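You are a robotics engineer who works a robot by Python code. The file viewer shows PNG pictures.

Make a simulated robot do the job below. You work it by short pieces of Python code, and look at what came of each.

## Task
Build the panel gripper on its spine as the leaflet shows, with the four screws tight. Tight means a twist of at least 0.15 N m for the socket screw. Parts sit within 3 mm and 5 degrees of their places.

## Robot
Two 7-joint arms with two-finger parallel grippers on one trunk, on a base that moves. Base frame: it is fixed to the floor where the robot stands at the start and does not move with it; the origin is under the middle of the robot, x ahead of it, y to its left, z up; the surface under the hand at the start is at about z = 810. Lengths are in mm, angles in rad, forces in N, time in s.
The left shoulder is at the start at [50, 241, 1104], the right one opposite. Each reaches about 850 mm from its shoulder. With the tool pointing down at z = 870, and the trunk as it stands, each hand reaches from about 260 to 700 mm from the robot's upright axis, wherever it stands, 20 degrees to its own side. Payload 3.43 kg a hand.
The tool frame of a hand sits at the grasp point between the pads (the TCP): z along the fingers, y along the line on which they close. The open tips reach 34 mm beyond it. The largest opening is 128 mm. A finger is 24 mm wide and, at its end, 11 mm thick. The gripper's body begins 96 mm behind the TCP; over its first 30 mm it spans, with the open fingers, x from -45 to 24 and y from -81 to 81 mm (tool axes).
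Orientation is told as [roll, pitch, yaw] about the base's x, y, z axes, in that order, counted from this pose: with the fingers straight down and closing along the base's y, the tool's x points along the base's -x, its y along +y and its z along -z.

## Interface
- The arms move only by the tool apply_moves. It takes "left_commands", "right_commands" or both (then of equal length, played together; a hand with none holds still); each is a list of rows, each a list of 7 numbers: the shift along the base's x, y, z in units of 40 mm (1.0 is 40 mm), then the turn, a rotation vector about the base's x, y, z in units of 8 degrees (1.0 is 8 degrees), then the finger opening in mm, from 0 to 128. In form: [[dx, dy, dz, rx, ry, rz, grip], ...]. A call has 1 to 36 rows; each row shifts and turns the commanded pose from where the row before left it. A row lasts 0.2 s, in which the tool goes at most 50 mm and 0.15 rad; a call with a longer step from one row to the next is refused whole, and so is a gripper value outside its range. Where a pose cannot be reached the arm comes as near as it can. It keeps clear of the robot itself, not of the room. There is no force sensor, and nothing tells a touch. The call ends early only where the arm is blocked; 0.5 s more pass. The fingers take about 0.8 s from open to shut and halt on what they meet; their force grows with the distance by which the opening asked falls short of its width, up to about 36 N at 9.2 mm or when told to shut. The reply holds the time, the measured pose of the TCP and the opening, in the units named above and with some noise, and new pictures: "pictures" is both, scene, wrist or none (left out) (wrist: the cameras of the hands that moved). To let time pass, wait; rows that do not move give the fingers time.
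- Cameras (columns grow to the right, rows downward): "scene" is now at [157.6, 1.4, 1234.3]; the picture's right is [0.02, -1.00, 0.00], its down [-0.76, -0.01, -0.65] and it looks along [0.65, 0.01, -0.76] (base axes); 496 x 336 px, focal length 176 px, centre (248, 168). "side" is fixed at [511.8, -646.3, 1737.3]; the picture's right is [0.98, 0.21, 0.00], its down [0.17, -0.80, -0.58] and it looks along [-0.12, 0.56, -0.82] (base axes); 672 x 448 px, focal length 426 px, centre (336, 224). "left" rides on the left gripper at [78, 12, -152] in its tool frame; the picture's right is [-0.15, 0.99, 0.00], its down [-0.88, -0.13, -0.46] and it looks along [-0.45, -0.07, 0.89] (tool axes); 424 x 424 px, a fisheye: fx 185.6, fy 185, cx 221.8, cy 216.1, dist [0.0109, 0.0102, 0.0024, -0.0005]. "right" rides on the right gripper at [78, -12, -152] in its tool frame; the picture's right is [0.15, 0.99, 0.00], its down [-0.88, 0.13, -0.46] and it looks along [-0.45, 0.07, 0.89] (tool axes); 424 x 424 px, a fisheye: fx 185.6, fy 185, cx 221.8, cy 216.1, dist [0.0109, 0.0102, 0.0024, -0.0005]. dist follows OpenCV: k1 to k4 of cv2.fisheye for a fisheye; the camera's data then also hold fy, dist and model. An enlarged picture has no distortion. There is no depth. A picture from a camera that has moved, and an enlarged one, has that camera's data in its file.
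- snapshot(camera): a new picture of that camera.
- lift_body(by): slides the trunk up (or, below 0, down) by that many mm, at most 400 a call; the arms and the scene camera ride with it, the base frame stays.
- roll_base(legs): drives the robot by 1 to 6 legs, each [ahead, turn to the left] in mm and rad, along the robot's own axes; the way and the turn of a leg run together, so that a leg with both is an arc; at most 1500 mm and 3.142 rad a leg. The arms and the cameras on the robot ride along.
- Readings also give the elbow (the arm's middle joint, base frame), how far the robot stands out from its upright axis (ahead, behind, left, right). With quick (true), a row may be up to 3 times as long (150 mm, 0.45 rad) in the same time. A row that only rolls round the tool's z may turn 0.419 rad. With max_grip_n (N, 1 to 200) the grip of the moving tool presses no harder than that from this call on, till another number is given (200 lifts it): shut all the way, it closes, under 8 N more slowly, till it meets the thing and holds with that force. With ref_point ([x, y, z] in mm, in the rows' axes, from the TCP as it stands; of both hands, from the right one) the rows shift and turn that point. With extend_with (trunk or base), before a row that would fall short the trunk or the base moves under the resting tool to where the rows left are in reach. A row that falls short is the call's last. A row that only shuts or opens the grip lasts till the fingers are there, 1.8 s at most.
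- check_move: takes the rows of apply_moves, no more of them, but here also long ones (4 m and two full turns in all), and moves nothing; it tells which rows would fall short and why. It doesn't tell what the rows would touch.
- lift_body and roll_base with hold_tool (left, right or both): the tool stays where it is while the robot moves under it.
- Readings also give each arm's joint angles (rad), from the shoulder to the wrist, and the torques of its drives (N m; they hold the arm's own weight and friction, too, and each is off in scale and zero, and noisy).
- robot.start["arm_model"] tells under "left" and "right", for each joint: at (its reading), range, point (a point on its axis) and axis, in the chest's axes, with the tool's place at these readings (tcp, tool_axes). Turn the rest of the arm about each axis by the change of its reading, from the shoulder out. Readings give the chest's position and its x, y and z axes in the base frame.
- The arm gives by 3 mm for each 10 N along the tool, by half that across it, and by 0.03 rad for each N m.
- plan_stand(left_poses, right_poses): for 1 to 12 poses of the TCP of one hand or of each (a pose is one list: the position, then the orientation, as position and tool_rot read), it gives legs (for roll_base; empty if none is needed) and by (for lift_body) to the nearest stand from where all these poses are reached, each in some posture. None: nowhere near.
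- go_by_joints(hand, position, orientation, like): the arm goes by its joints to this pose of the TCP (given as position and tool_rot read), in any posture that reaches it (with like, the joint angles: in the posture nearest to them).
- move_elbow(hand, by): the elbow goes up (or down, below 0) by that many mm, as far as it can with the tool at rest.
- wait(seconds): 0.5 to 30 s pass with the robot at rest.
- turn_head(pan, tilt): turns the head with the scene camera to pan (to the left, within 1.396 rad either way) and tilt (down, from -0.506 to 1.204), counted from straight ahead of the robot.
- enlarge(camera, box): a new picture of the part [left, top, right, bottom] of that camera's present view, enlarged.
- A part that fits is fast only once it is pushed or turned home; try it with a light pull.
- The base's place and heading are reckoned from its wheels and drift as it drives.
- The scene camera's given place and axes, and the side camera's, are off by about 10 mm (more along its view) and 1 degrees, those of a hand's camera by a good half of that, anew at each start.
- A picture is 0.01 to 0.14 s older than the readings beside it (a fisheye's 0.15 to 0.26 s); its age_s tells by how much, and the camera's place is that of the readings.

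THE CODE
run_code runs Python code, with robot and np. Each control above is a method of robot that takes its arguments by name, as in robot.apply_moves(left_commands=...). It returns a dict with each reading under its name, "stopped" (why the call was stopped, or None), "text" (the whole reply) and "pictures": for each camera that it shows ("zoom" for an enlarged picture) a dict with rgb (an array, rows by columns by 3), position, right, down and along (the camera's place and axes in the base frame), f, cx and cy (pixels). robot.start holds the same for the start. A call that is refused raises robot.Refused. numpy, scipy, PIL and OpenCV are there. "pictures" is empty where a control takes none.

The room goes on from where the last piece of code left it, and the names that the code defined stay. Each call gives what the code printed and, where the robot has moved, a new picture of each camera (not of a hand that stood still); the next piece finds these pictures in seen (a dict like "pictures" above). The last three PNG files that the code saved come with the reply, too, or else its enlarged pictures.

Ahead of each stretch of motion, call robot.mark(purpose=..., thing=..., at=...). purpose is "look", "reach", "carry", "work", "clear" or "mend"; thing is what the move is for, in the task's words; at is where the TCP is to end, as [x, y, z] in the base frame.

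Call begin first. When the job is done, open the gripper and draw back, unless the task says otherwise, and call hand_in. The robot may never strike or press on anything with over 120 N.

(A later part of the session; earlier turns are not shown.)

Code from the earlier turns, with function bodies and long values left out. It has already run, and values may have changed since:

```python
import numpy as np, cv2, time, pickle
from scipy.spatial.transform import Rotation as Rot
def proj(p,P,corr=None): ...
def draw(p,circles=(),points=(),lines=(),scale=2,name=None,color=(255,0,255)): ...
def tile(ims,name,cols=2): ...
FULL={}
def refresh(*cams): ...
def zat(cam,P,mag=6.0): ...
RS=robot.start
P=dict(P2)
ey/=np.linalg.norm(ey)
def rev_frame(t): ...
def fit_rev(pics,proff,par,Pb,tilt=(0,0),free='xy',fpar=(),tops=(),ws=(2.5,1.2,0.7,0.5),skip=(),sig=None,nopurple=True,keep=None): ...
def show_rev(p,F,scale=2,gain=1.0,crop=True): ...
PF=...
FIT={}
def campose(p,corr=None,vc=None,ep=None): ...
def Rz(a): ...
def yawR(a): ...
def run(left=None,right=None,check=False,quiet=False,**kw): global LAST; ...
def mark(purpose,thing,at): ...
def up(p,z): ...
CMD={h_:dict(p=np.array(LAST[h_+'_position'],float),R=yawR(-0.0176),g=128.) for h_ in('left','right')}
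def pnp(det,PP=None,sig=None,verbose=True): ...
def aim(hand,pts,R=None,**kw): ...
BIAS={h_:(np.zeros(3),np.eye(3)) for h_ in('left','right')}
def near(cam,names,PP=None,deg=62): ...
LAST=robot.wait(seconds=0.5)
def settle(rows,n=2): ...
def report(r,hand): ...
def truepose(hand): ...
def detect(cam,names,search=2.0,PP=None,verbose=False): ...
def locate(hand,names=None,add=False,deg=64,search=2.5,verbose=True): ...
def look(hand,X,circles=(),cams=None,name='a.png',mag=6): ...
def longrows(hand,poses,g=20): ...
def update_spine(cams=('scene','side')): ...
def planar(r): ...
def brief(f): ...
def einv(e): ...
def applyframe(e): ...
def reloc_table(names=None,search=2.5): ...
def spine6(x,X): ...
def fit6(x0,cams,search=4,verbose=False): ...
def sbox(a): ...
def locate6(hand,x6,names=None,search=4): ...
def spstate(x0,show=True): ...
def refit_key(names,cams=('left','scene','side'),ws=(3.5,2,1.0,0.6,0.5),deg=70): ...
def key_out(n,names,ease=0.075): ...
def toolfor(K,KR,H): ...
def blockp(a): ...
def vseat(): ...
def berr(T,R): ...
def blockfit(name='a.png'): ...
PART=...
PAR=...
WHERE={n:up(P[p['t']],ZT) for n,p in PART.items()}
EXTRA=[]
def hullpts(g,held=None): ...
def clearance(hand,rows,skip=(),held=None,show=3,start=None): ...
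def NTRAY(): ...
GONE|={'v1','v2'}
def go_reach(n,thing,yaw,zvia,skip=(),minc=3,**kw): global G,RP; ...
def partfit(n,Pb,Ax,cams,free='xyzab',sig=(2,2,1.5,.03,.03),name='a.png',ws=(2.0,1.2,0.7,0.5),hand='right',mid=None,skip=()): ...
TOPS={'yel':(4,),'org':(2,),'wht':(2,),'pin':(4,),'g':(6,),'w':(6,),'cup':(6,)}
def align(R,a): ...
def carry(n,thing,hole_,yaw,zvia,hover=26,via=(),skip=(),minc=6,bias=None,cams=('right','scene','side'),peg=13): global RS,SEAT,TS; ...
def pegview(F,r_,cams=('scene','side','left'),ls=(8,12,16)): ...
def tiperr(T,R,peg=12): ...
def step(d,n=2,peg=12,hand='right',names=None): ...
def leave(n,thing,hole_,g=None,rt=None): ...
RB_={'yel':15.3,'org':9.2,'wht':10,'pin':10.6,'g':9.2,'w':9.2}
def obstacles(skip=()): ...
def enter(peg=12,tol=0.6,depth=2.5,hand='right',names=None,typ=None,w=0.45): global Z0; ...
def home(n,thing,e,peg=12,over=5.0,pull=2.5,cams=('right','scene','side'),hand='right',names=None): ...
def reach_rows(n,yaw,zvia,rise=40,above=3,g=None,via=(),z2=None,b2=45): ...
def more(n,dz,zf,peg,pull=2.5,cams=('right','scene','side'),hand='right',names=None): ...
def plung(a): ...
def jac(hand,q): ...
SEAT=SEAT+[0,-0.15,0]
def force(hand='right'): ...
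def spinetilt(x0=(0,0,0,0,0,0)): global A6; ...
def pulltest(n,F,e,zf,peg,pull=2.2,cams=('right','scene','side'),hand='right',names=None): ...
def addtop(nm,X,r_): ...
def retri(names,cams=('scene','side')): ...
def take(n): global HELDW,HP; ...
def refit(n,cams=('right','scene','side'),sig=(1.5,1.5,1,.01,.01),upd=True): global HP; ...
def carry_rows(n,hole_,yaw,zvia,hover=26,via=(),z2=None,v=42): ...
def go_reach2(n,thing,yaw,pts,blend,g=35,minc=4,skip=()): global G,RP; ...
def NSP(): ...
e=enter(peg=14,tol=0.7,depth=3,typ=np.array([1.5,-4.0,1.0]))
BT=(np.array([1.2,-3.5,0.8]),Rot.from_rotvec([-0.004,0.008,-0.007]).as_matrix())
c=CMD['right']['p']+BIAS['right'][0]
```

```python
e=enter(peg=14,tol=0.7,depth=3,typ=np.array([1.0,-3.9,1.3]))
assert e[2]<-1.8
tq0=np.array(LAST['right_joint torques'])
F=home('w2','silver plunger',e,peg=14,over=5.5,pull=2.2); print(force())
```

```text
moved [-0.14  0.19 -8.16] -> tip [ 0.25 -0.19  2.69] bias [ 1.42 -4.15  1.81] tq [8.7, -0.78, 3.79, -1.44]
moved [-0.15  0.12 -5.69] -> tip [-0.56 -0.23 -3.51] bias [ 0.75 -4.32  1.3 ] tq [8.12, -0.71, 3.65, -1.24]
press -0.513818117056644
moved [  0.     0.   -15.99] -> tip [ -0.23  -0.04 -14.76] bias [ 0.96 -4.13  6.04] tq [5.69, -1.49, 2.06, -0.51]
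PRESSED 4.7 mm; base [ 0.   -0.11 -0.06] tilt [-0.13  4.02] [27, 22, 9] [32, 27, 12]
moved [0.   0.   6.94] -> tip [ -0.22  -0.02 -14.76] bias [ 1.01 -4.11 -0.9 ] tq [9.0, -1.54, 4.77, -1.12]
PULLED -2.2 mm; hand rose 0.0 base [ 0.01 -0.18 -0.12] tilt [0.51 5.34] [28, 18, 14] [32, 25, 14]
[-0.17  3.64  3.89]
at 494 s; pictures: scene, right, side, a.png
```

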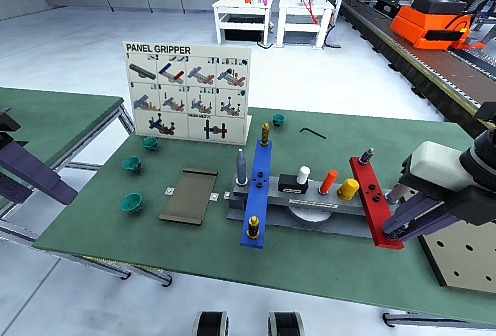

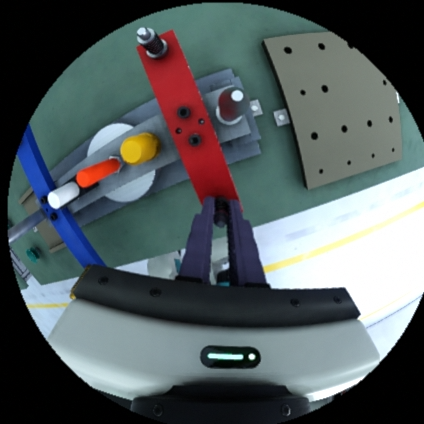

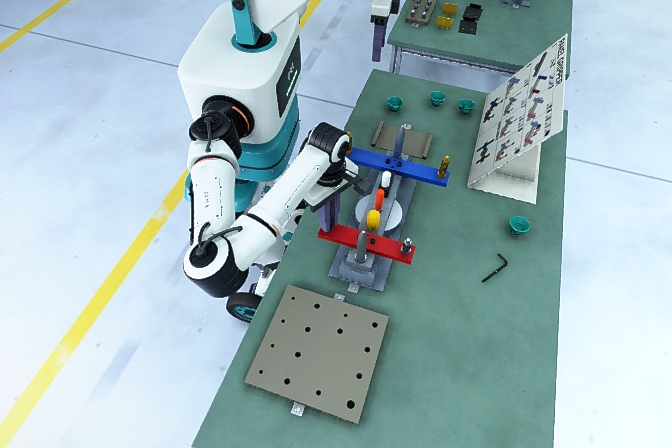

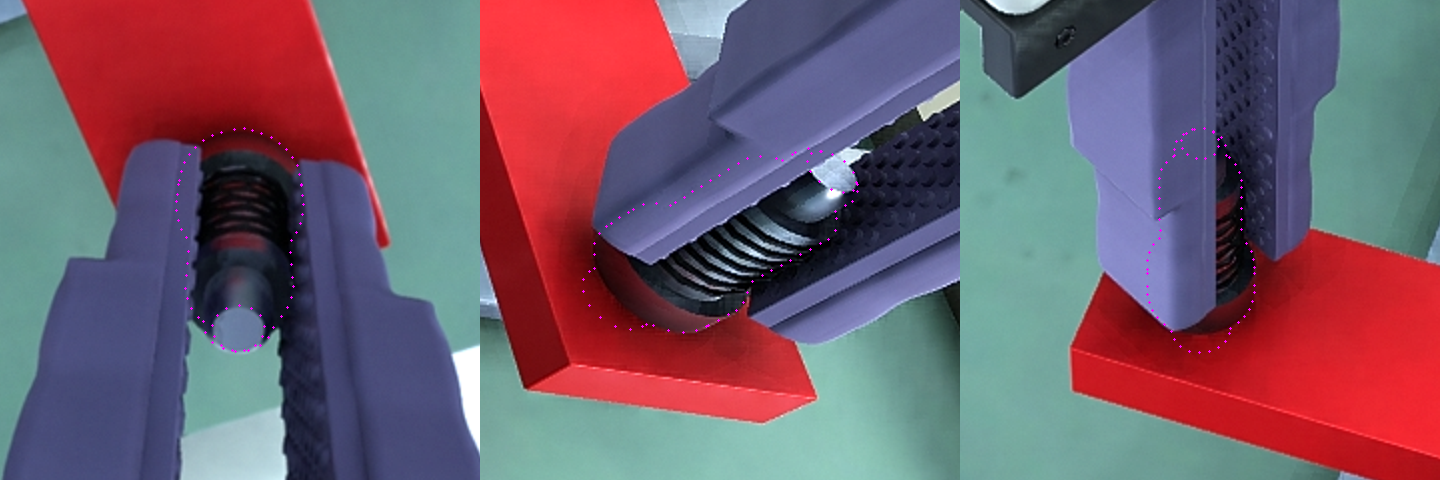

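```python
refresh('left','scene','side'); Tl,Rl=locate('left',['cup1','cup2','cup3','pinL','nF','bdL2','bdR2','yelS'],deg=75)
zs=[zat('left',P['cup1']-[0,0,15],6),zat('scene',P['cup4']-[0,0,15],6),zat('scene',P['cup3']-[0,0,15],6),zat('side',P['cup3']-[0,0,15],6)]
ims=[]
for z,n in zip(zs,['cup1','cup4','cup3','cup3']):
    im=draw(z,scale=3); u=proj(z,P[n]-[0,0,15])*3; ims.append(im.crop([int(u[0]-450),int(u[1]-330),int(u[0]+450),int(u[1]+330)]))
tile(ims,'a.png',2)
for n in['cup1','cup2','cup3','cup4']: print(n,P[n])
z=zat('side',[760,430,880],2.2); draw(z,scale=2,name='b.png')
```

```text
pnp ('left', 494.1) 6 [-1.   -0.16  0.06 -1.23  1.69  0.01] sd [0.21 0.13 0.21] rms px 0.06
true [ 404.51  537.68 1010.56] [ 0.02  0.28 -0.55] bias [1.42 0.71 0.56] [ 0.5  4.9 -0.2]
cup1 [478.68 505.04 833.76]
cup2 [612.33 564.59 833.75]
cup3 [707.29 545.85 833.76]
cup4 [861.29  92.63 833.75]
at 494 s; pictures: a.png, b.png
```

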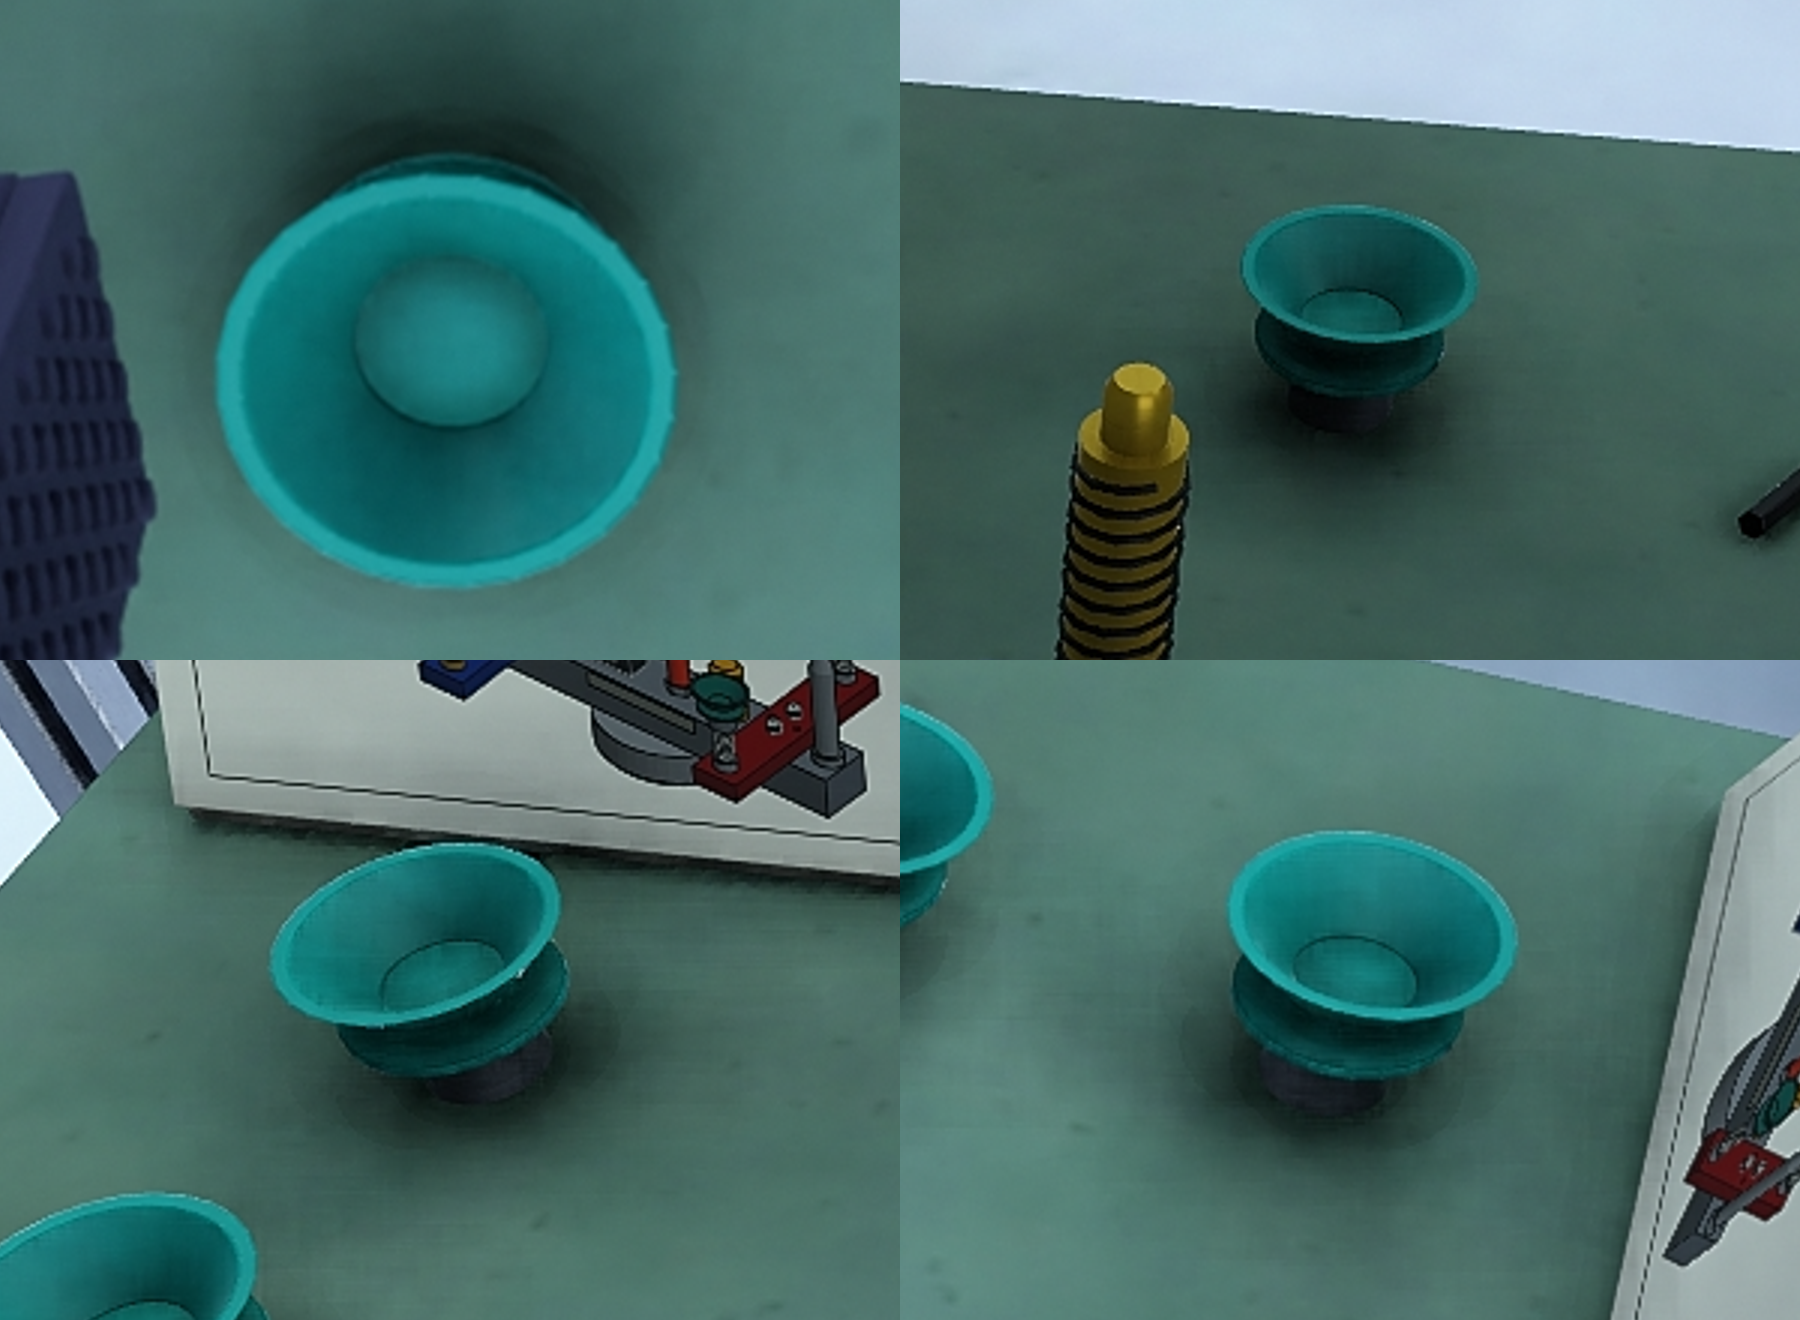

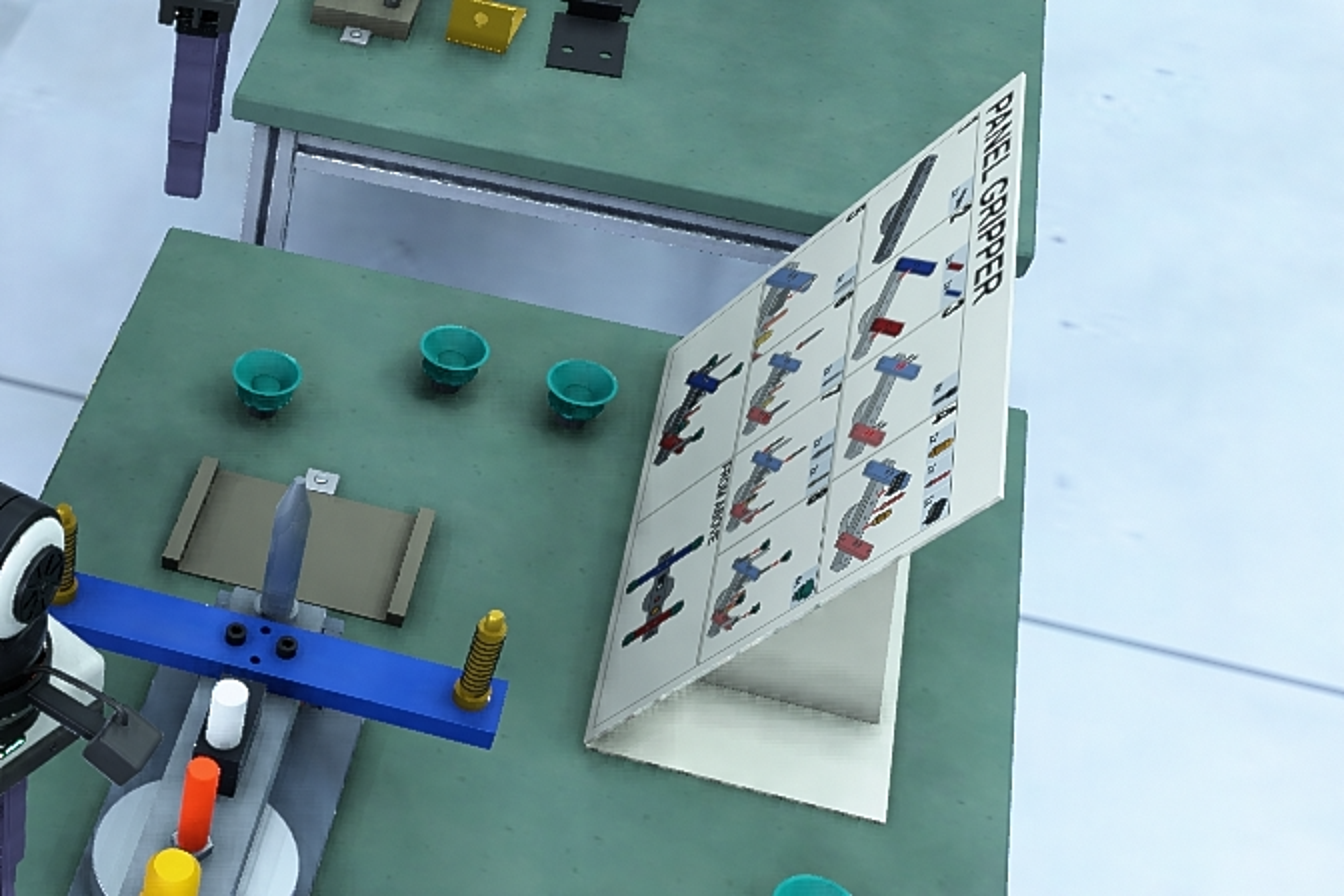

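```python
def leanR(az,t,flip): return Rz(np.radians(az))@Rot.from_euler('y',-np.radians(t)).as_matrix()@yawR(np.pi if flip else 0)
CD=16.
def cuptcp(rim,R): return np.array(rim,float)-R[:,2]*CD
WHERE['w2']=P['rF2'].copy()
NIP={'nF':P['nF'],'nB':P['nB'],'mB':P['mB'],'mF':P['rF2']+[0,0,50.2]}
rim=lambda k,h=0:NIP[k]+[0,0,-12.3+34+h]
for t,azp in((38,100),(34,100),(42,100)):
    R1=leanR(11,t,1); R2=leanR(azp,t,1); c=CMD['right']
    poses=[(c['p']+[0,0,70],c['R']),(np.array([620,20,1010.]),leanR(0,20,1)),(cuptcp(P['cup4']+[0,0,60],R1),R1),(cuptcp(P['cup4'],R1),R1),(cuptcp(P['cup4']+[-30,0,90],R1),R1),(cuptcp([640,20,1015],R1),leanR(40,t,1)),(cuptcp(rim('mF',55),R2),R2),(cuptcp(rim('mF',-6),R2),R2),(cuptcp(rim('mF',60),R2),R2)]
    print('right',t,robot.check_move(right_commands=longrows('right',poses,60))['text'][:300])
for t,az0,azp in((30,10,-90),(35,10,-85),(35,10,-70),(40,10,-75)):
    R1=leanR(az0,t,0); R2=leanR(azp,t,0)
    poses=[(cuptcp(P['cup3']+[-20,0,70],R1),R1),(cuptcp(P['cup3'],R1),R1),(cuptcp(P['cup3']+[-20,0,100],R1),R1),(cuptcp([600,300,1040],R1),leanR(-30,t,0)),(cuptcp(rim('mB',60),R2),R2),(cuptcp(rim('mB',-6),R2),R2)]
    rp=[(np.array([380,-330,1050.]),CMD['right']['R'])]*6
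    print('left',t,azp,robot.check_move(left_commands=longrows('left',poses,60),right_commands=longrows('right',rp,60))['text'][:300])
```

```text
right 38 every row is in reach
right 34 every row is in reach
right 42 every row is in reach
left 30 -90 left hand would fall short: row 5, 6 (row 5: the arm would meet the robot's body; short by 44.0 mm and 0.122 rad; no clear posture reaches the last pose from here; it does with the base 100.0 mm ahead and 0.0 to the left; it does with the tool turned by [-0.192, -0.157, 0.087] rad about the base axe
left 35 -85 left hand would fall short: row 5, 6 (row 5: the arm would meet the robot's body; short by 20.0 mm and 0.052 rad; no clear posture reaches the last pose from here; it does with the base 100.0 mm ahead and 0.0 to the left; it does with the tool turned by [0.017, -0.209, 0.157] rad about the base axes
left 35 -70 left hand would fall short: row 5, 6 (row 5: the arm would meet the robot's body; short by 12.0 mm and 0.017 rad; the last pose is in reach with the trunk moved by 50.0 mm; with extend_with the robot looks for a place from which the rows are in reach)
left 40 -75 every row is in reach
at 494 s; pictures: scene, side
```

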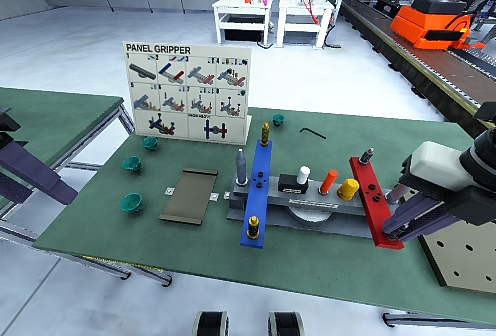

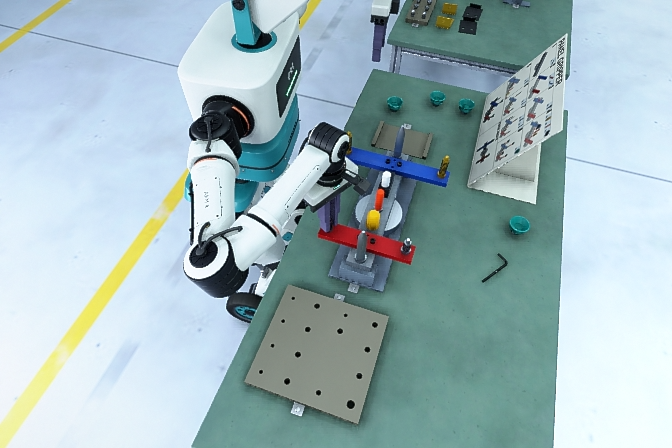

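```python
for t,az0,azp,dy in((45,10,-75,-25),(45,10,-80,-35),(48,10,-78,-40),(45,10,-68,-35)):
    R1=leanR(az0,t,0); R2=leanR(azp,t,0)
    poses=[(cuptcp(P['cup3']+[-20,0,70],R1),R1),(cuptcp(P['cup3'],R1),R1),(cuptcp(P['cup3']+[-20,0,100],R1),R1),(cuptcp([600,300,1040],R1),leanR(-30,t,0)),(cuptcp(rim('mB',55),R2),R2),(cuptcp(rim('mB',-6),R2),R2),(cuptcp(rim('mB',-6)+[0,dy,0],R2),R2)]
    rp=[(np.array([380,-330,1050.]),CMD['right']['R'])]*7
    print('left',t,azp,robot.check_move(left_commands=longrows('left',poses,60),right_commands=longrows('right',rp,60))['text'][:200])
for k,cup in(('nB','cup2'),('nF','cup1')):
  for t,az0,azp in((0,0,0),(20,15,-30),(20,15,-10)):
    R1=leanR(az0,t,0); R2=leanR(azp,t,0)
    poses=[(cuptcp(P[cup]+[0,0,70],R1),R1),(cuptcp(P[cup],R1),R1),(cuptcp(P[cup]+[0,0,100],R1),R1),(cuptcp(rim(k,50)+[0,120,0],R2),R2),(cuptcp(rim(k,50),R2),R2),(cuptcp(rim(k,-6),R2),R2)]
    rp=[(np.array([380,-330,1050.]),CMD['right']['R'])]*6
    print(k,t,azp,robot.check_move(left_commands=longrows('left',poses,60),right_commands=longrows('right',rp,60))['text'][:200])
```

```text
left 45 -75 every row is in reach
left 45 -80 every row is in reach
left 48 -78 every row is in reach
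left 45 -68 every row is in reach
nB 0 0 every row is in reach
nB 20 -30 every row is in reach
nB 20 -10 every row is in reach
nF 0 0 every row is in reach
nF 20 -30 every row is in reach
nF 20 -10 left hand would fall short: row 4, 5, 6 (row 4: the arm would meet the robot's body; short by 21.0 mm and 0.035 rad; no clear posture reaches the last pose from here; it does with the base -100.0 mm a
at 494 s; pictures: scene, side
```

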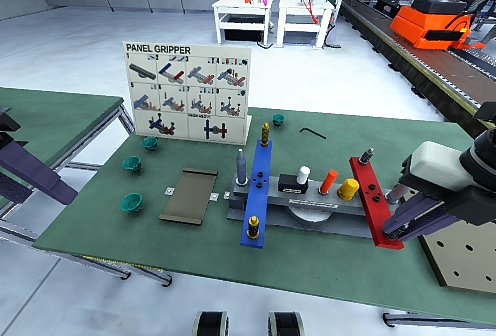

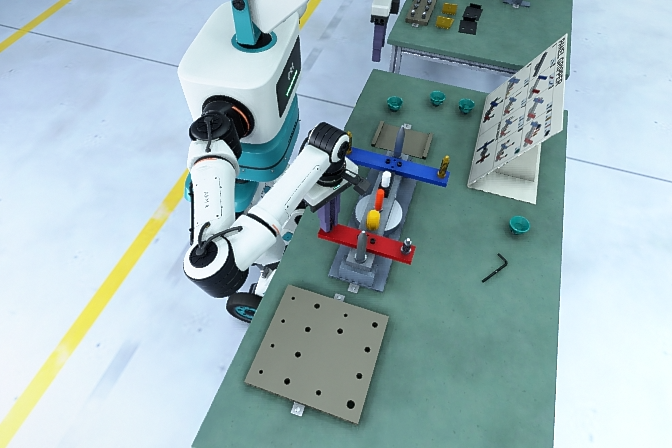

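```python
leave('w2','silver plunger','rF2',g=35,rt=6.5); addtop('mF',P['rF2']+[0,0,50.2],3.65)
def hullpts(g,held=None):
    Q=[]
    for s in(-1,1):
        for z,t in((34,11),(21,11),(8,12),(7,16),(-10,17),(-30,19),(-50,21),(-72,23),(-96,26)):
            for x in(-12,0,12): Q+=[(x,s*g/2,z),(x,s*(g/2+t),z)]
    Q+=[(x,y,z) for x in(-45,-10,24) for y in np.linspace(-81,81,12) for z in(-96,-126)]+[(x,y,z) for x in(50,78,106) for y in(-40,-12,0,12,40) for z in(-122,-150,-180)]
    if held is not None:
        if len(held)==2: d,r=held; Q+=[(r*np.cos(a),r*np.sin(a),d) for a in np.arange(8)*np.pi/4]
        else: Q+=[tuple(q) for q in held]
    return np.array(Q,float)
EXTRA[:]=[(n,*P[n][:2],26,834) for n in('cup1','cup2','cup3','cup4')]+[('leaflet',730+0.12*(y-225)+0.45*(z-800),y,12,z) for y in range(225,640,25) for z in range(810,1100,25)]
RP=leanR(11,38,1); G=cuptcp(P['cup4'],RP)
BIAS['right']=(np.array([1.0,-3.5,1.0]),Rot.from_rotvec([0.003,0.005,-0.004]).as_matrix())
c=CMD['right']['p']+BIAS['right'][0]
rows=aim('right',[c+[0,0,68],[620,10,1012],G+[-8,0,100],G+[0,0,26]],R=RP,grip=72,v=44,blend=[22,80,45],rot=(0.12,0.8),gspan=(0.2,1))
clearance('right',rows,show=5); print(robot.check_move(right_commands=rows)['text'])
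```

```text
t=494.9 right at [386.5 -71.9 943.5] rot [0.003, 0.002, 2.536] err [ 0.33 -5.43  1.  ] mrad [-4. 10. -3.] w=35.5 chestz=1107.0 
rows 17 clearance [('w2', (7.3, 0)), ('cup4', (9.9, 16)), ('red', (20.2, 0)), ('pin2', (25.0, 4)), ('org', (30.5, 4))]
every row is in reach
at 495 s; pictures: scene, right, side
```

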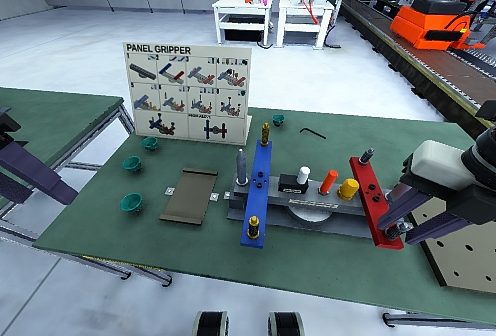

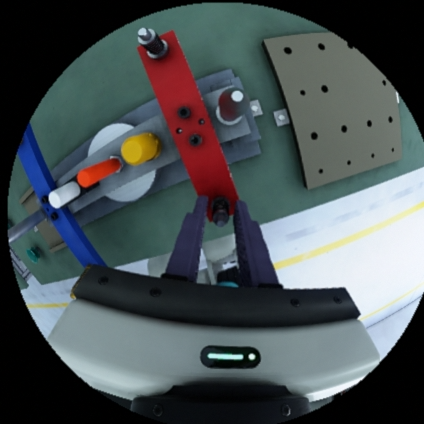

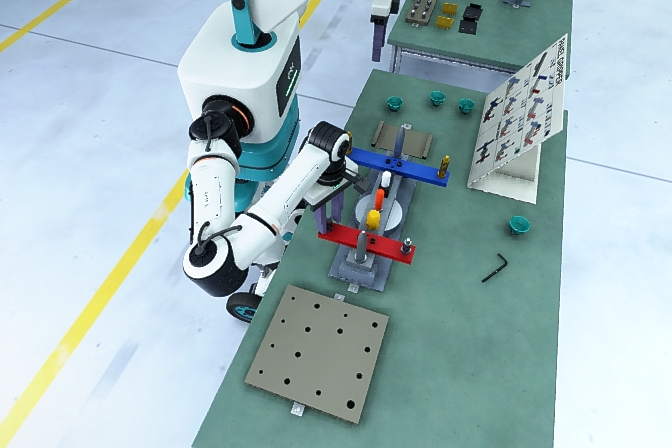

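```python
rows=aim('right',[c+[0,0,70],[620,15,1016],G+[-8,0,100],G+[0,0,26]],R=RP,grip=72,v=44,blend=[22,80,45],rot=(0.12,0.8),gspan=(0.42,1))
clearance('right',rows,show=4)
mark('reach','suction cup',G)
r=run(right=settle(rows,3),check=True); print(r['right_joint angles'],r['right_elbow'])
T,R=locate('right',['cup4'],deg=70,search=4); print('off',RP.T@(T-G))
look('right',P['cup4'],[(P['cup4'],25.7)],cams=('right','scene'),mag=4)
```

```text
rows 17 clearance [('w2', (7.4, 0)), ('cup4', (9.9, 16)), ('red', (20.2, 0)), ('org', (32.5, 5))]
t=499.0 right at [852.4  89.8 872.1] rot [0.009, 0.661, -2.952] err [ 1.78 -4.45  0.74] mrad [ -4.   6. -12.] w=72.5 chestz=1102.0 
[1.457, 0.201, -1.475, 0.77, -2.002, 0.941, 0.494] [446.8, -82.9, 1070.3]
pnp ('right', 499.0) 1 [-1.88  0.42 -0.26  0.17  0.58  0.08] sd [0.22 0.13 0.91] rms px 0.02
true [850.85  90.49 872.  ] [   0.54   38.01 -168.95] bias [ 0.23 -3.77  0.64] [-4.2  3.4 -9. ]
off [ 15.15   0.12 -20.7 ]
at 499 s; pictures: scene, right, side, a.png
```

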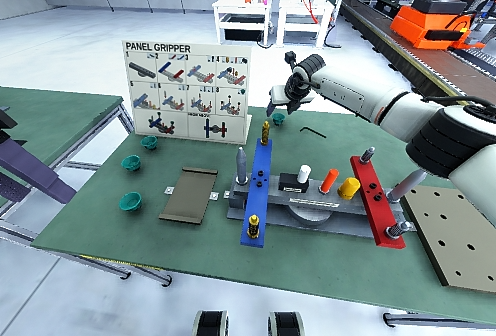

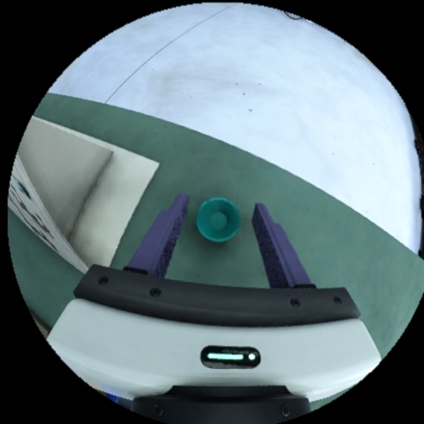

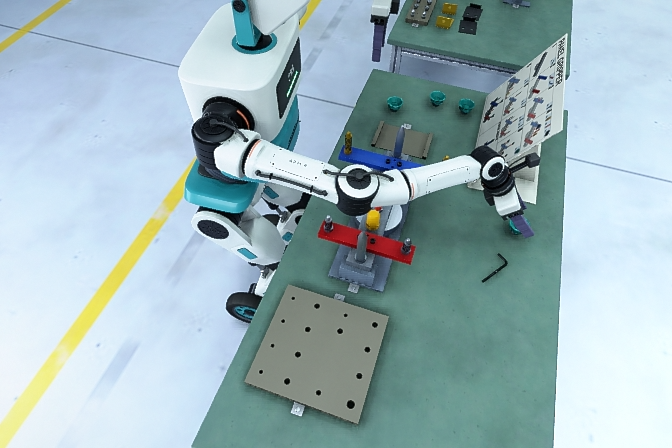

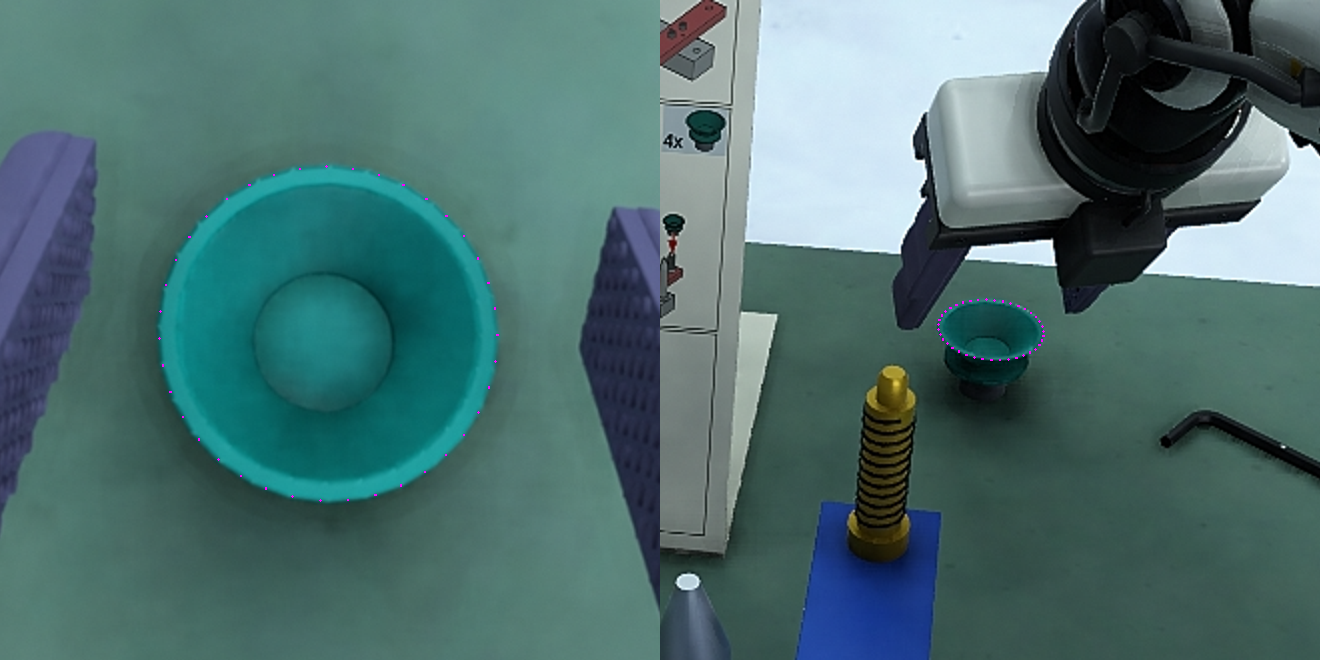

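```python
mark('reach','suction cup',G)
r=robot.move_elbow(hand='right',by=60); LAST=r; report(r,'right'); print(r['right_joint angles'],r['right_elbow'],r['stopped'])
refresh('scene','side'); retri(['pinR'])
```

```text
t=500.5 right at [852.5  90.  872.4] rot [0.009, 0.661, -2.952] err [ 1.88 -4.25  1.04] mrad [ -4.   6. -12.] w=72.5 chestz=1105.4 
[1.676, 0.15, -2.093, 0.766, -1.463, 0.709, 0.548] [446.6, -67.9, 1126.8] None
pinR [0.05 0.07 0.  ] [0.09 0.09]
at 500 s; pictures: scene, side, 2888_zoom.png, 2889_zoom.png
```

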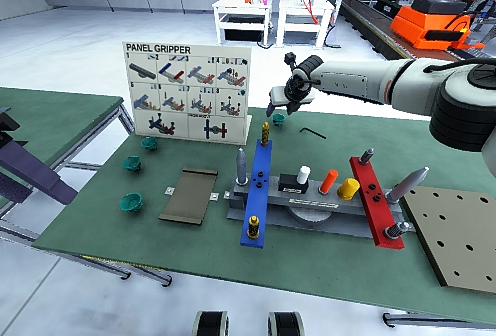

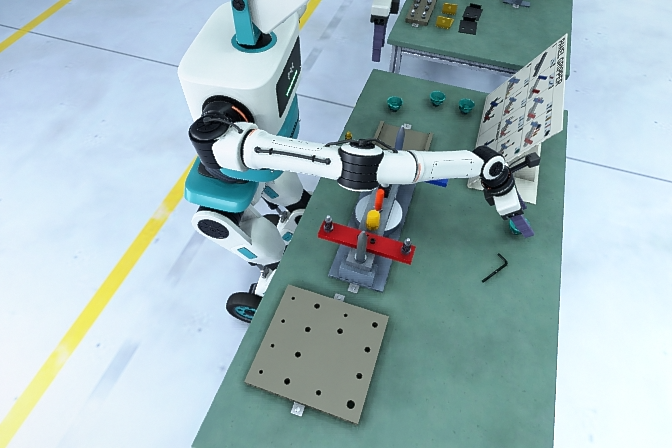

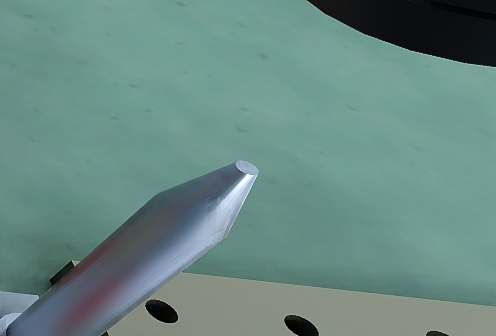

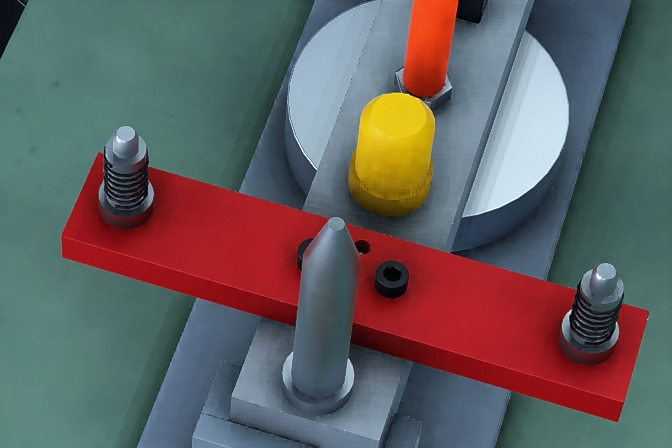

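```python
PART['cup1']=PART['cup2']=PART['cup3']=PART['cup4']=None
for n in('cup1','cup2','cup3','cup4'): PART[n]=dict(t=n,k='cup',h=0,w=51.4,top=0,r=26); WHERE[n]=P[n].copy()
RB_['cup']=26
def obstacles(skip=()):
    O=[]
    for n in PART:
        if n in skip: continue
        O+=[(n,*WHERE[n][:2],RB_[PART[n]['k']],WHERE[n][2]+PART[n]['top'])]
        if PART[n]['k']!='cup': O+=[(n,*WHERE[n][:2],PART[n]['r'],WHERE[n][2]+13)]
    for n in('sLb','sLf','sRb','sRf'): O.append((n,*P[n][:2],7,899.5))
    for s in(-18,0,18): O.append(('block',*(vseat()[0]+ey*s)[:2],17,910))
    for a,b,nm in(('bF2','bB2','blue'),('rF2','rB2','red')):
        for s in np.linspace(0,1,12): O.append((nm,*(P[a]*(1-s)+P[b]*s)[:2],24,891.4))
    return O+[o for o in EXTRA if o[0]=='leaflet']
PAR['cup']=FIT['cup']['par']
T,R=locate('right',['cup4'],deg=70,search=4)
r=run(right=settle(aim('right',[G],R=RP,n=4),1)+[[0,0,0,0,0,0,0.]]); print(r['right_elbow'],r['right_joint torques'])
refresh('right'); T,R=truepose('right')
F=partfit('cup4',P['cup4'],np.array([0,0,1.]),('right','scene','side'),sig=(2,2,1.5,.05,.05))
print(F['P']-P['cup4'],F['Ax']*1000,F['n'],F['N'],F['rms'],'in hand',R.T@(F['P']-T))
```

```text
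pnp ('right', 500.5) 1 [-1.83  0.48 -0.25  0.19  0.58  0.09] sd [0.22 0.13 0.91] rms px 0.02
true [851.01  90.72 872.21] [   0.49   38.03 -169.04] bias [ 0.4  -3.54  0.85] [ -3.5   3.2 -10. ]
t=502.8 right at [851.7  91.8 847.3] rot [-0.004, 0.663, -2.948] err [ 0.48 -2.49  1.78] mrad [-0.  4. -6.] w=50.0 chestz=1105.4 
[450.9, -64.1, 1111.8] [22.06, -0.49, 2.94, -2.29, -0.31, -0.72, 0.02]
[ 1.13  1.35 -0.73] [ -5.27  14.59 999.88] [113, 49, 22] [123, 64, 60] [0.4, 0.73, 1.64] in hand [-0.88  0.25 16.77]
at 503 s; pictures: scene, right, side, a.png
```

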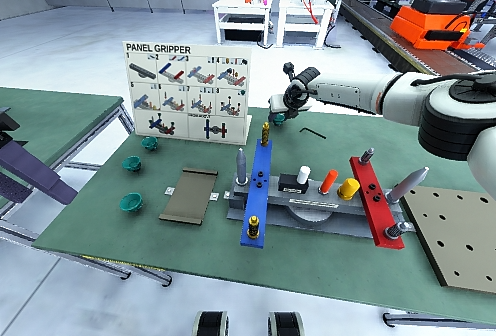

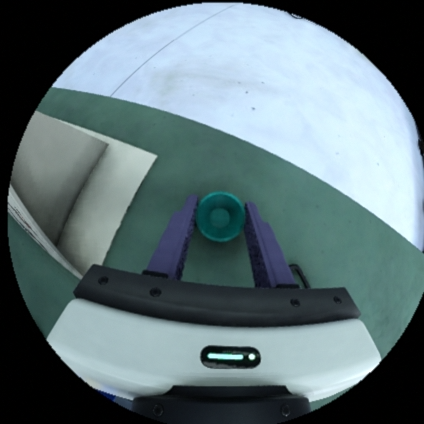

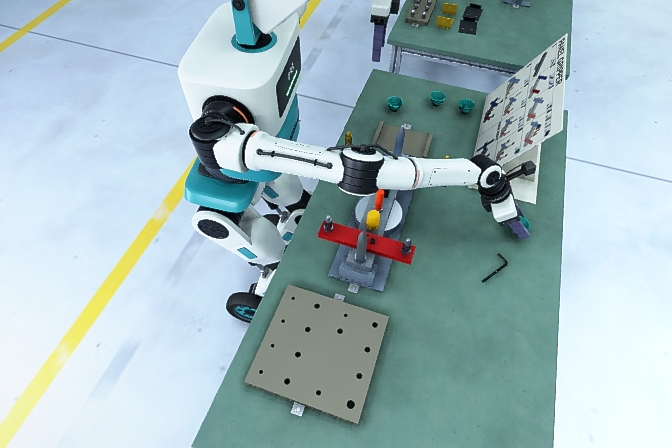

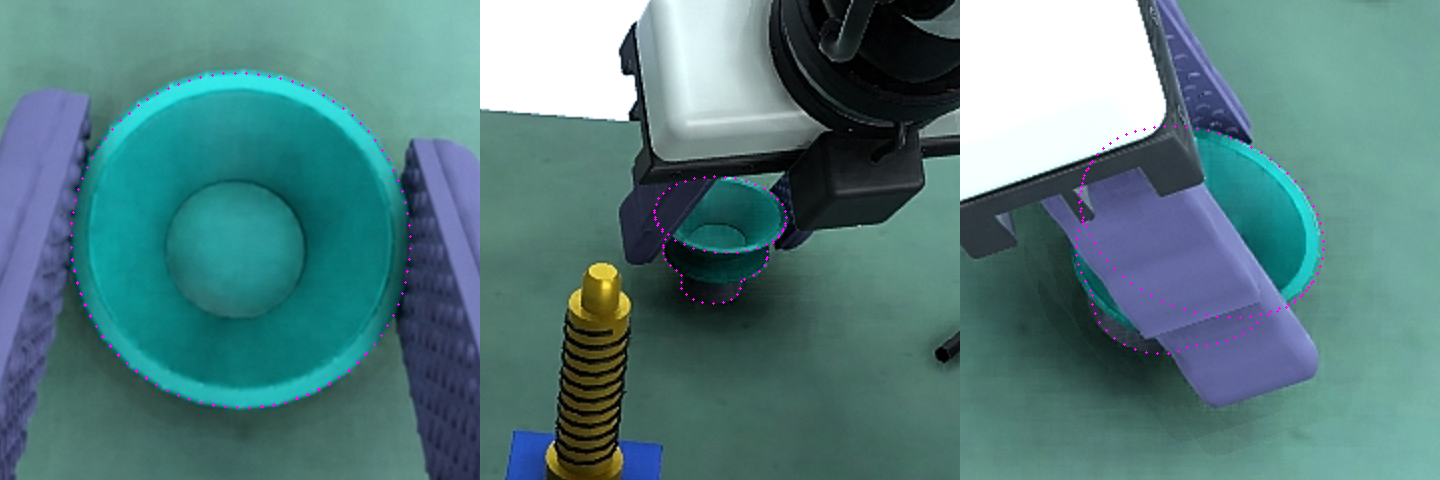

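```python
HP=(np.array([-0.9,0.1,16.5]),R.T@np.array([0,0,1.])); HELDW=50; GONE.add('cup4')
def cuphull():
    a=HP[1]; u=np.cross(a,[0,1,0]); u/=np.linalg.norm(u); v=np.cross(a,u)
    return [HP[0]+a*z+r_*(np.cos(t)*u+np.sin(t)*v) for r_,z in((12,-34),(21,-18),(26,0)) for t in np.arange(8)*np.pi/4]+[HP[0]-a*34]
def cup_carry(hand,n,k,Rn,pts,blend,bias,hover=12,rot=(0.15,0.8),other=None,go=True,minc=8):
    global SEAT,RS,TS
    SEAT=P[k].copy(); RS=align(Rn,HP[1]); off=RS@HP[0]; TS=SEAT+[0,0,34-12.3]-off
    bsv=BIAS[hand]; T0=CMD[hand]['p']+bsv[0]; BIAS[hand]=bias; T0=CMD[hand]['p']+bias[0]
    W=[T0+q[1] if q[0]=='rel' else (np.array(q[1],float)-off if q[0]=='at' else up(TS,q[1]-off[2])) for q in pts]
    rows=aim(hand,W+[TS+[0,0,12.3+hover]],R=RS,v=40,blend=blend,rot=rot)
    cl=clearance(hand,rows,skip=(n,),held=cuphull(),show=4); t=robot.check_move(**{hand+'_commands':rows},**({} if other is None else {('left' if hand=='right' else 'right')+'_commands':settle(other,len(rows)-len(other))}))['text']; print(t)
    if not go or cl<minc or 'short' in t: BIAS[hand]=bsv; return False
    mark('carry','suction cup',TS)
    r=run(**{hand:settle(rows,3)}); print(r[hand+'_joint angles'],r[hand+'_elbow'],r[hand+'_joint torques']); return True
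def cup_refit(hand,n,cams,sig=(1.5,1.5,1.5,.04,.04)):
    global HP
    T,R=locate(hand,NSP(),deg=70,search=3.5); Pb,Ax=T+R@HP[0],R@HP[1]
    F=partfit(n,Pb,Ax,cams,sig=sig,hand=hand)
    print('slip',R.T@(F['P']-Pb),R.T@(F['Ax']-Ax)*1000,F['n'],F['N'],F['rms'])
    HP=(R.T@(F['P']-T),R.T@F['Ax']); print('in hand',HP[0],'tip err',tiperr(T,R,34),'tilt',F['Ax'][:2]*1000); return F
update_spine(); retri(['mF','mB'])
ok=cup_carry('right','cup4','mF',leanR(100,38,1),[('rel',[-10,0,110]),('at',[640,20,1020]),('z',1022)],[50,70,22],(np.array([0.8,-3.5,1.2]),Rot.from_rotvec([-0.002,0.006,-0.006]).as_matrix()))
if ok: F=cup_refit('right','cup4',('right','scene','side'))
```

```text
spine shift [ 0.01  0.03 -0.24] 18 rms 0.2
mF [-0.04  0.06  0.03] [0.06 0.06]
mB [ 0.01 -0.01 -0.01] [0.07 0.07]
rows 21 clearance [('w2', (11.2, 20)), ('pin2', (36.4, 20)), ('org', (39.3, 14)), ('leaflet', (51.2, 2))]
every row is in reach
t=507.7 right at [ 387.5  -79.5 1001.6] rot [0.007, 0.659, -1.392] err [ 0.55 -3.69  1.64] mrad [-6. -4. -6.] w=50.0 chestz=1105.0 
[1.958, 1.604, -1.655, 2.117, -0.815, 1.557, -1.119] [154.2, -357.5, 1107.0] [5.42, -3.39, 4.43, -0.93, 0.85, -0.48, -0.01]
pnp ('right', 507.7) 7 [-0.21 -0.61 -0.03 -0.31  0.08 -1.31] sd [0.15 0.09 0.19] rms px 0.21
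true [ 387.17  -80.16 1002.29] [  0.29  37.86 -79.91] bias [ 0.23 -4.35  2.33] [-5.  -1.9 -7.6]
slip [-0.01  0.08  0.13] [ -0.28 -13.11  -0.05] [98, 90, 18] [123, 114, 29] [0.6, 0.53, 1.0]
in hand [-0.91  0.18 16.63] tip err [ 0.32 -0.83 12.99] tilt [-20.8    0.49]
at 508 s; pictures: scene, right, side, a.png
```

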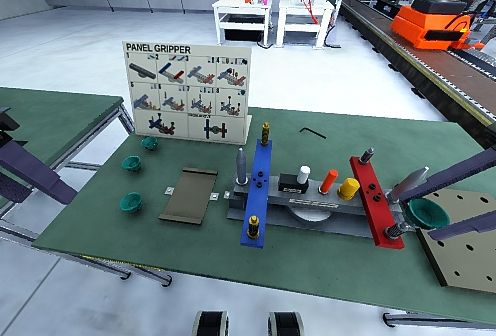

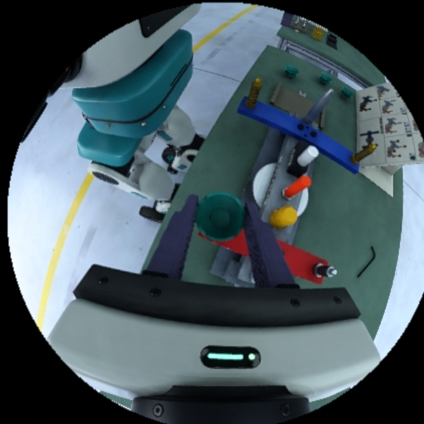

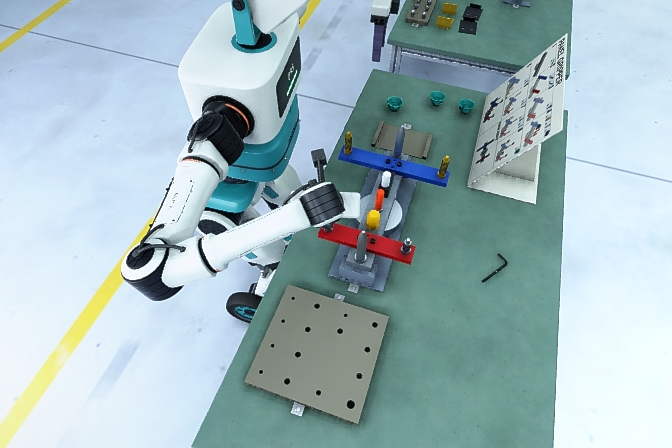

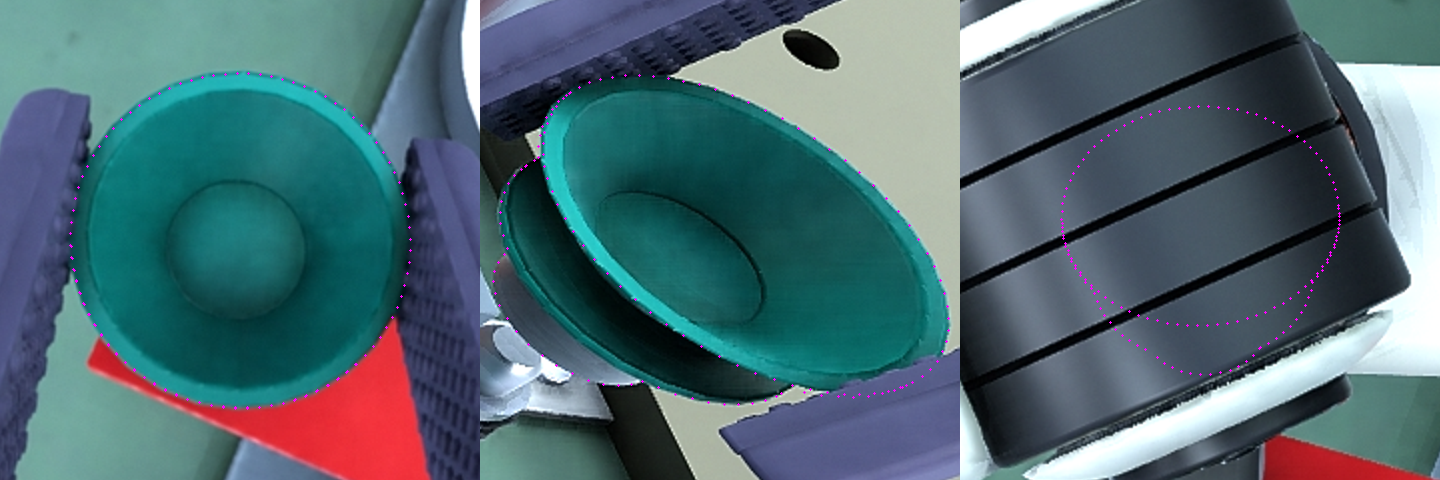

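```python
refresh('left'); locate('left',['cup1','cup2','cup3','pinL','nF','bdL2','bdR2','yelS','pinR','nB'],deg=75)
def partfit(n,Pb,Ax,cams,free='xyzab',sig=(2,2,1.5,.03,.03),name='a.png',ws=(2.0,1.2,0.7,0.5),hand='right',mid=None,skip=()):
    k=PART[n]['k']; par=PAR[k]; prof=np.array(PF[k][0](par)); zm=(prof[:,1].min()+prof[:,1].max())/2 if mid is None else mid
    refresh(*[c for c in cams if c in('scene','side')])
    pics=[]
    for c in cams:
        C,Rc=campose(FULL[c]); X=Pb+Ax*zm; d=(X-C)@Rc[:,2]
        pics.append(zat(c,X,3.6 if c==hand else (float(np.clip(d/55,3,6)) if c=='scene' else 6)))
    F=fit_rev(pics,PF[k][0],par,Pb,tilt=(-Ax[1],Ax[0]),free=free,tops=TOPS.get(k,()),sig=sig,ws=ws,skip=skip)
    F['Ax']=rev_frame(F['tilt'])[:,2]; F['pics']=pics
    if name: tile([show_rev(p,F,2 if(p['cam']==hand or p['cam'] in('scene','side')) else 4,1.3) for p in pics],name,4)
    return F
F=cup_refit('right','cup4',('right','scene','left'))
F=cup_refit('right','cup4',('right','scene','left'))
```

```text
pnp ('left', 507.7) 7 [-0.82  0.01  0.16 -1.35  1.75  0.05] sd [0.21 0.13 0.21] rms px 0.11
true [ 404.43  538.18 1010.29] [-0.01  0.27 -0.55] bias [1.34 1.21 0.29] [-0.   4.7 -0.2]
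pnp ('right', 507.7) 7 [ 0.16 -0.48 -0.3  -0.31 -0.06 -0.82] sd [0.15 0.09 0.19] rms px 0.16
true [ 387.55  -80.03 1002.02] [  0.3   37.86 -79.88] bias [ 0.6  -4.22  2.05] [-5.  -2.1 -7.1]
slip [ 0.18 -0.2  -0.25] [0.66 7.43 0.4 ] [114, 109] [123, 120] [0.47, 0.41]
in hand [-0.73 -0.03 16.38] tip err [ 0.26 -0.81 13.01] tilt [-13.76   2.52]
pnp ('right', 507.7) 6 [ 0.06 -0.21  0.64 -1.65  3.67 -2.13] sd [0.22 0.15 0.23] rms px 0.32
true [ 387.44  -79.76 1002.96] [  0.02  37.82 -80.13] bias [ 0.5  -3.95  3.  ] [-6.3  1.6 -8.4]
slip [-0.29 -0.02  0.52] [-2.09 -4.33 -1.58] [105, 104] [123, 120] [0.56, 0.43]
in hand [-1.02 -0.05 16.9 ] tip err [ 0.08 -0.41 13.36] tilt [-13.84   0.55]
at 508 s; pictures: none, as the robot has not moved
```

```python
for i in range(2):
    det,cv=detect('right',near('right',NSP(),deg=70),search=2,verbose=(i==1)); pnp(det)
    print([(n,np.round(proj(z,P[n])-d['uv'],1).tolist()) for n,z,d in det])
print(proj(FULL['left'],F['P']))
```

```text
pnp ('right', 507.7) 5 [-0.04 -0.51 -0.2  -0.5  -0.54 -1.06] sd [0.22 0.16 0.32] rms px 0.08
[('cup1', [-0.1, 0.0]), ('bdR2', [0.1, 0.1]), ('bdL2', [0.0, 0.0]), ('pinL', [-0.0, -0.1]), ('mB', [-0.1, -0.0])]
right t_w2 [2.3 1.8] 6.25 20 0.05 False
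right t_w1 [1.04 1.25] 6.71 34 0.06 False
right t_g2 [-0.97  2.06] 5.82 24 0.05 False
right t_wht [-0.49 -1.99] 5.81 30 0.07 False
right t_g1 [ 0.11 -3.12] 7.06 29 0.13 False
right tv2 [-0.45  2.28] 6.46 22 0.04 False
right tv1 [-1.03  2.59] 4.78 29 0.41 False
right mF [ 1.07 -1.69] 4.09 31 0.41 False
right rdR2 [ 2.51 -0.78] 2.48 46 0.35 False
right t_yel [ 0.97 -1.48] 8.82 30 0.08 False
right t_org [ 2.53 -0.09] 6.43 31 0.05 False
right t_pin2 [-1.69  0.77] 7.24 29 0.11 False
right t_pin1 [-0.6  -1.46] 6.43 21 0.06 False
right pinR [ 0.25 -2.04] 2.18 40 0.28 False
right nF [-0.17 -0.75] 4.12 52 2.33 False
right cup1 [0.1  0.05] 26.01 53 1.1 True
right rdL2 [1.6  2.38] 3.78 35 0.13 False
right yelS [-0.09 -0.01] 10.99 51 3.51 True
right bdR2 [-0.01  0.12] 3.26 72 3.53 True
right bdL2 [0.01 0.03] 3.23 72 2.85 True
right pinL [0.08 0.04] 2.97 69 2.81 True
right cup3 [0.22 0.18] 26.07 54 1.23 False
right cup2 [-0.95 -1.02] 24.98 39 0.66 False
right mB [ 0.11 -0.01] 3.68 63 12.0 True
right nB [-0.23  0.35] 3.91 31 1.58 False
pnp ('right', 507.7) 6 [ 0.11 -0.52 -0.3  -0.29 -0.15 -0.76] sd [0.16 0.1  0.3 ] rms px 0.11
[('cup1', [-0.0, 0.1]), ('yelS', [0.2, 0.0]), ('bdR2', [0.0, 0.1]), ('bdL2', [0.0, -0.0]), ('pinL', [-0.1, -0.2]), ('mB', [-0.2, 0.1])]
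[ -9.49 239.97]
at 508 s; pictures: 2996_zoom.png, 2997_zoom.png, 2998_zoom.png
```

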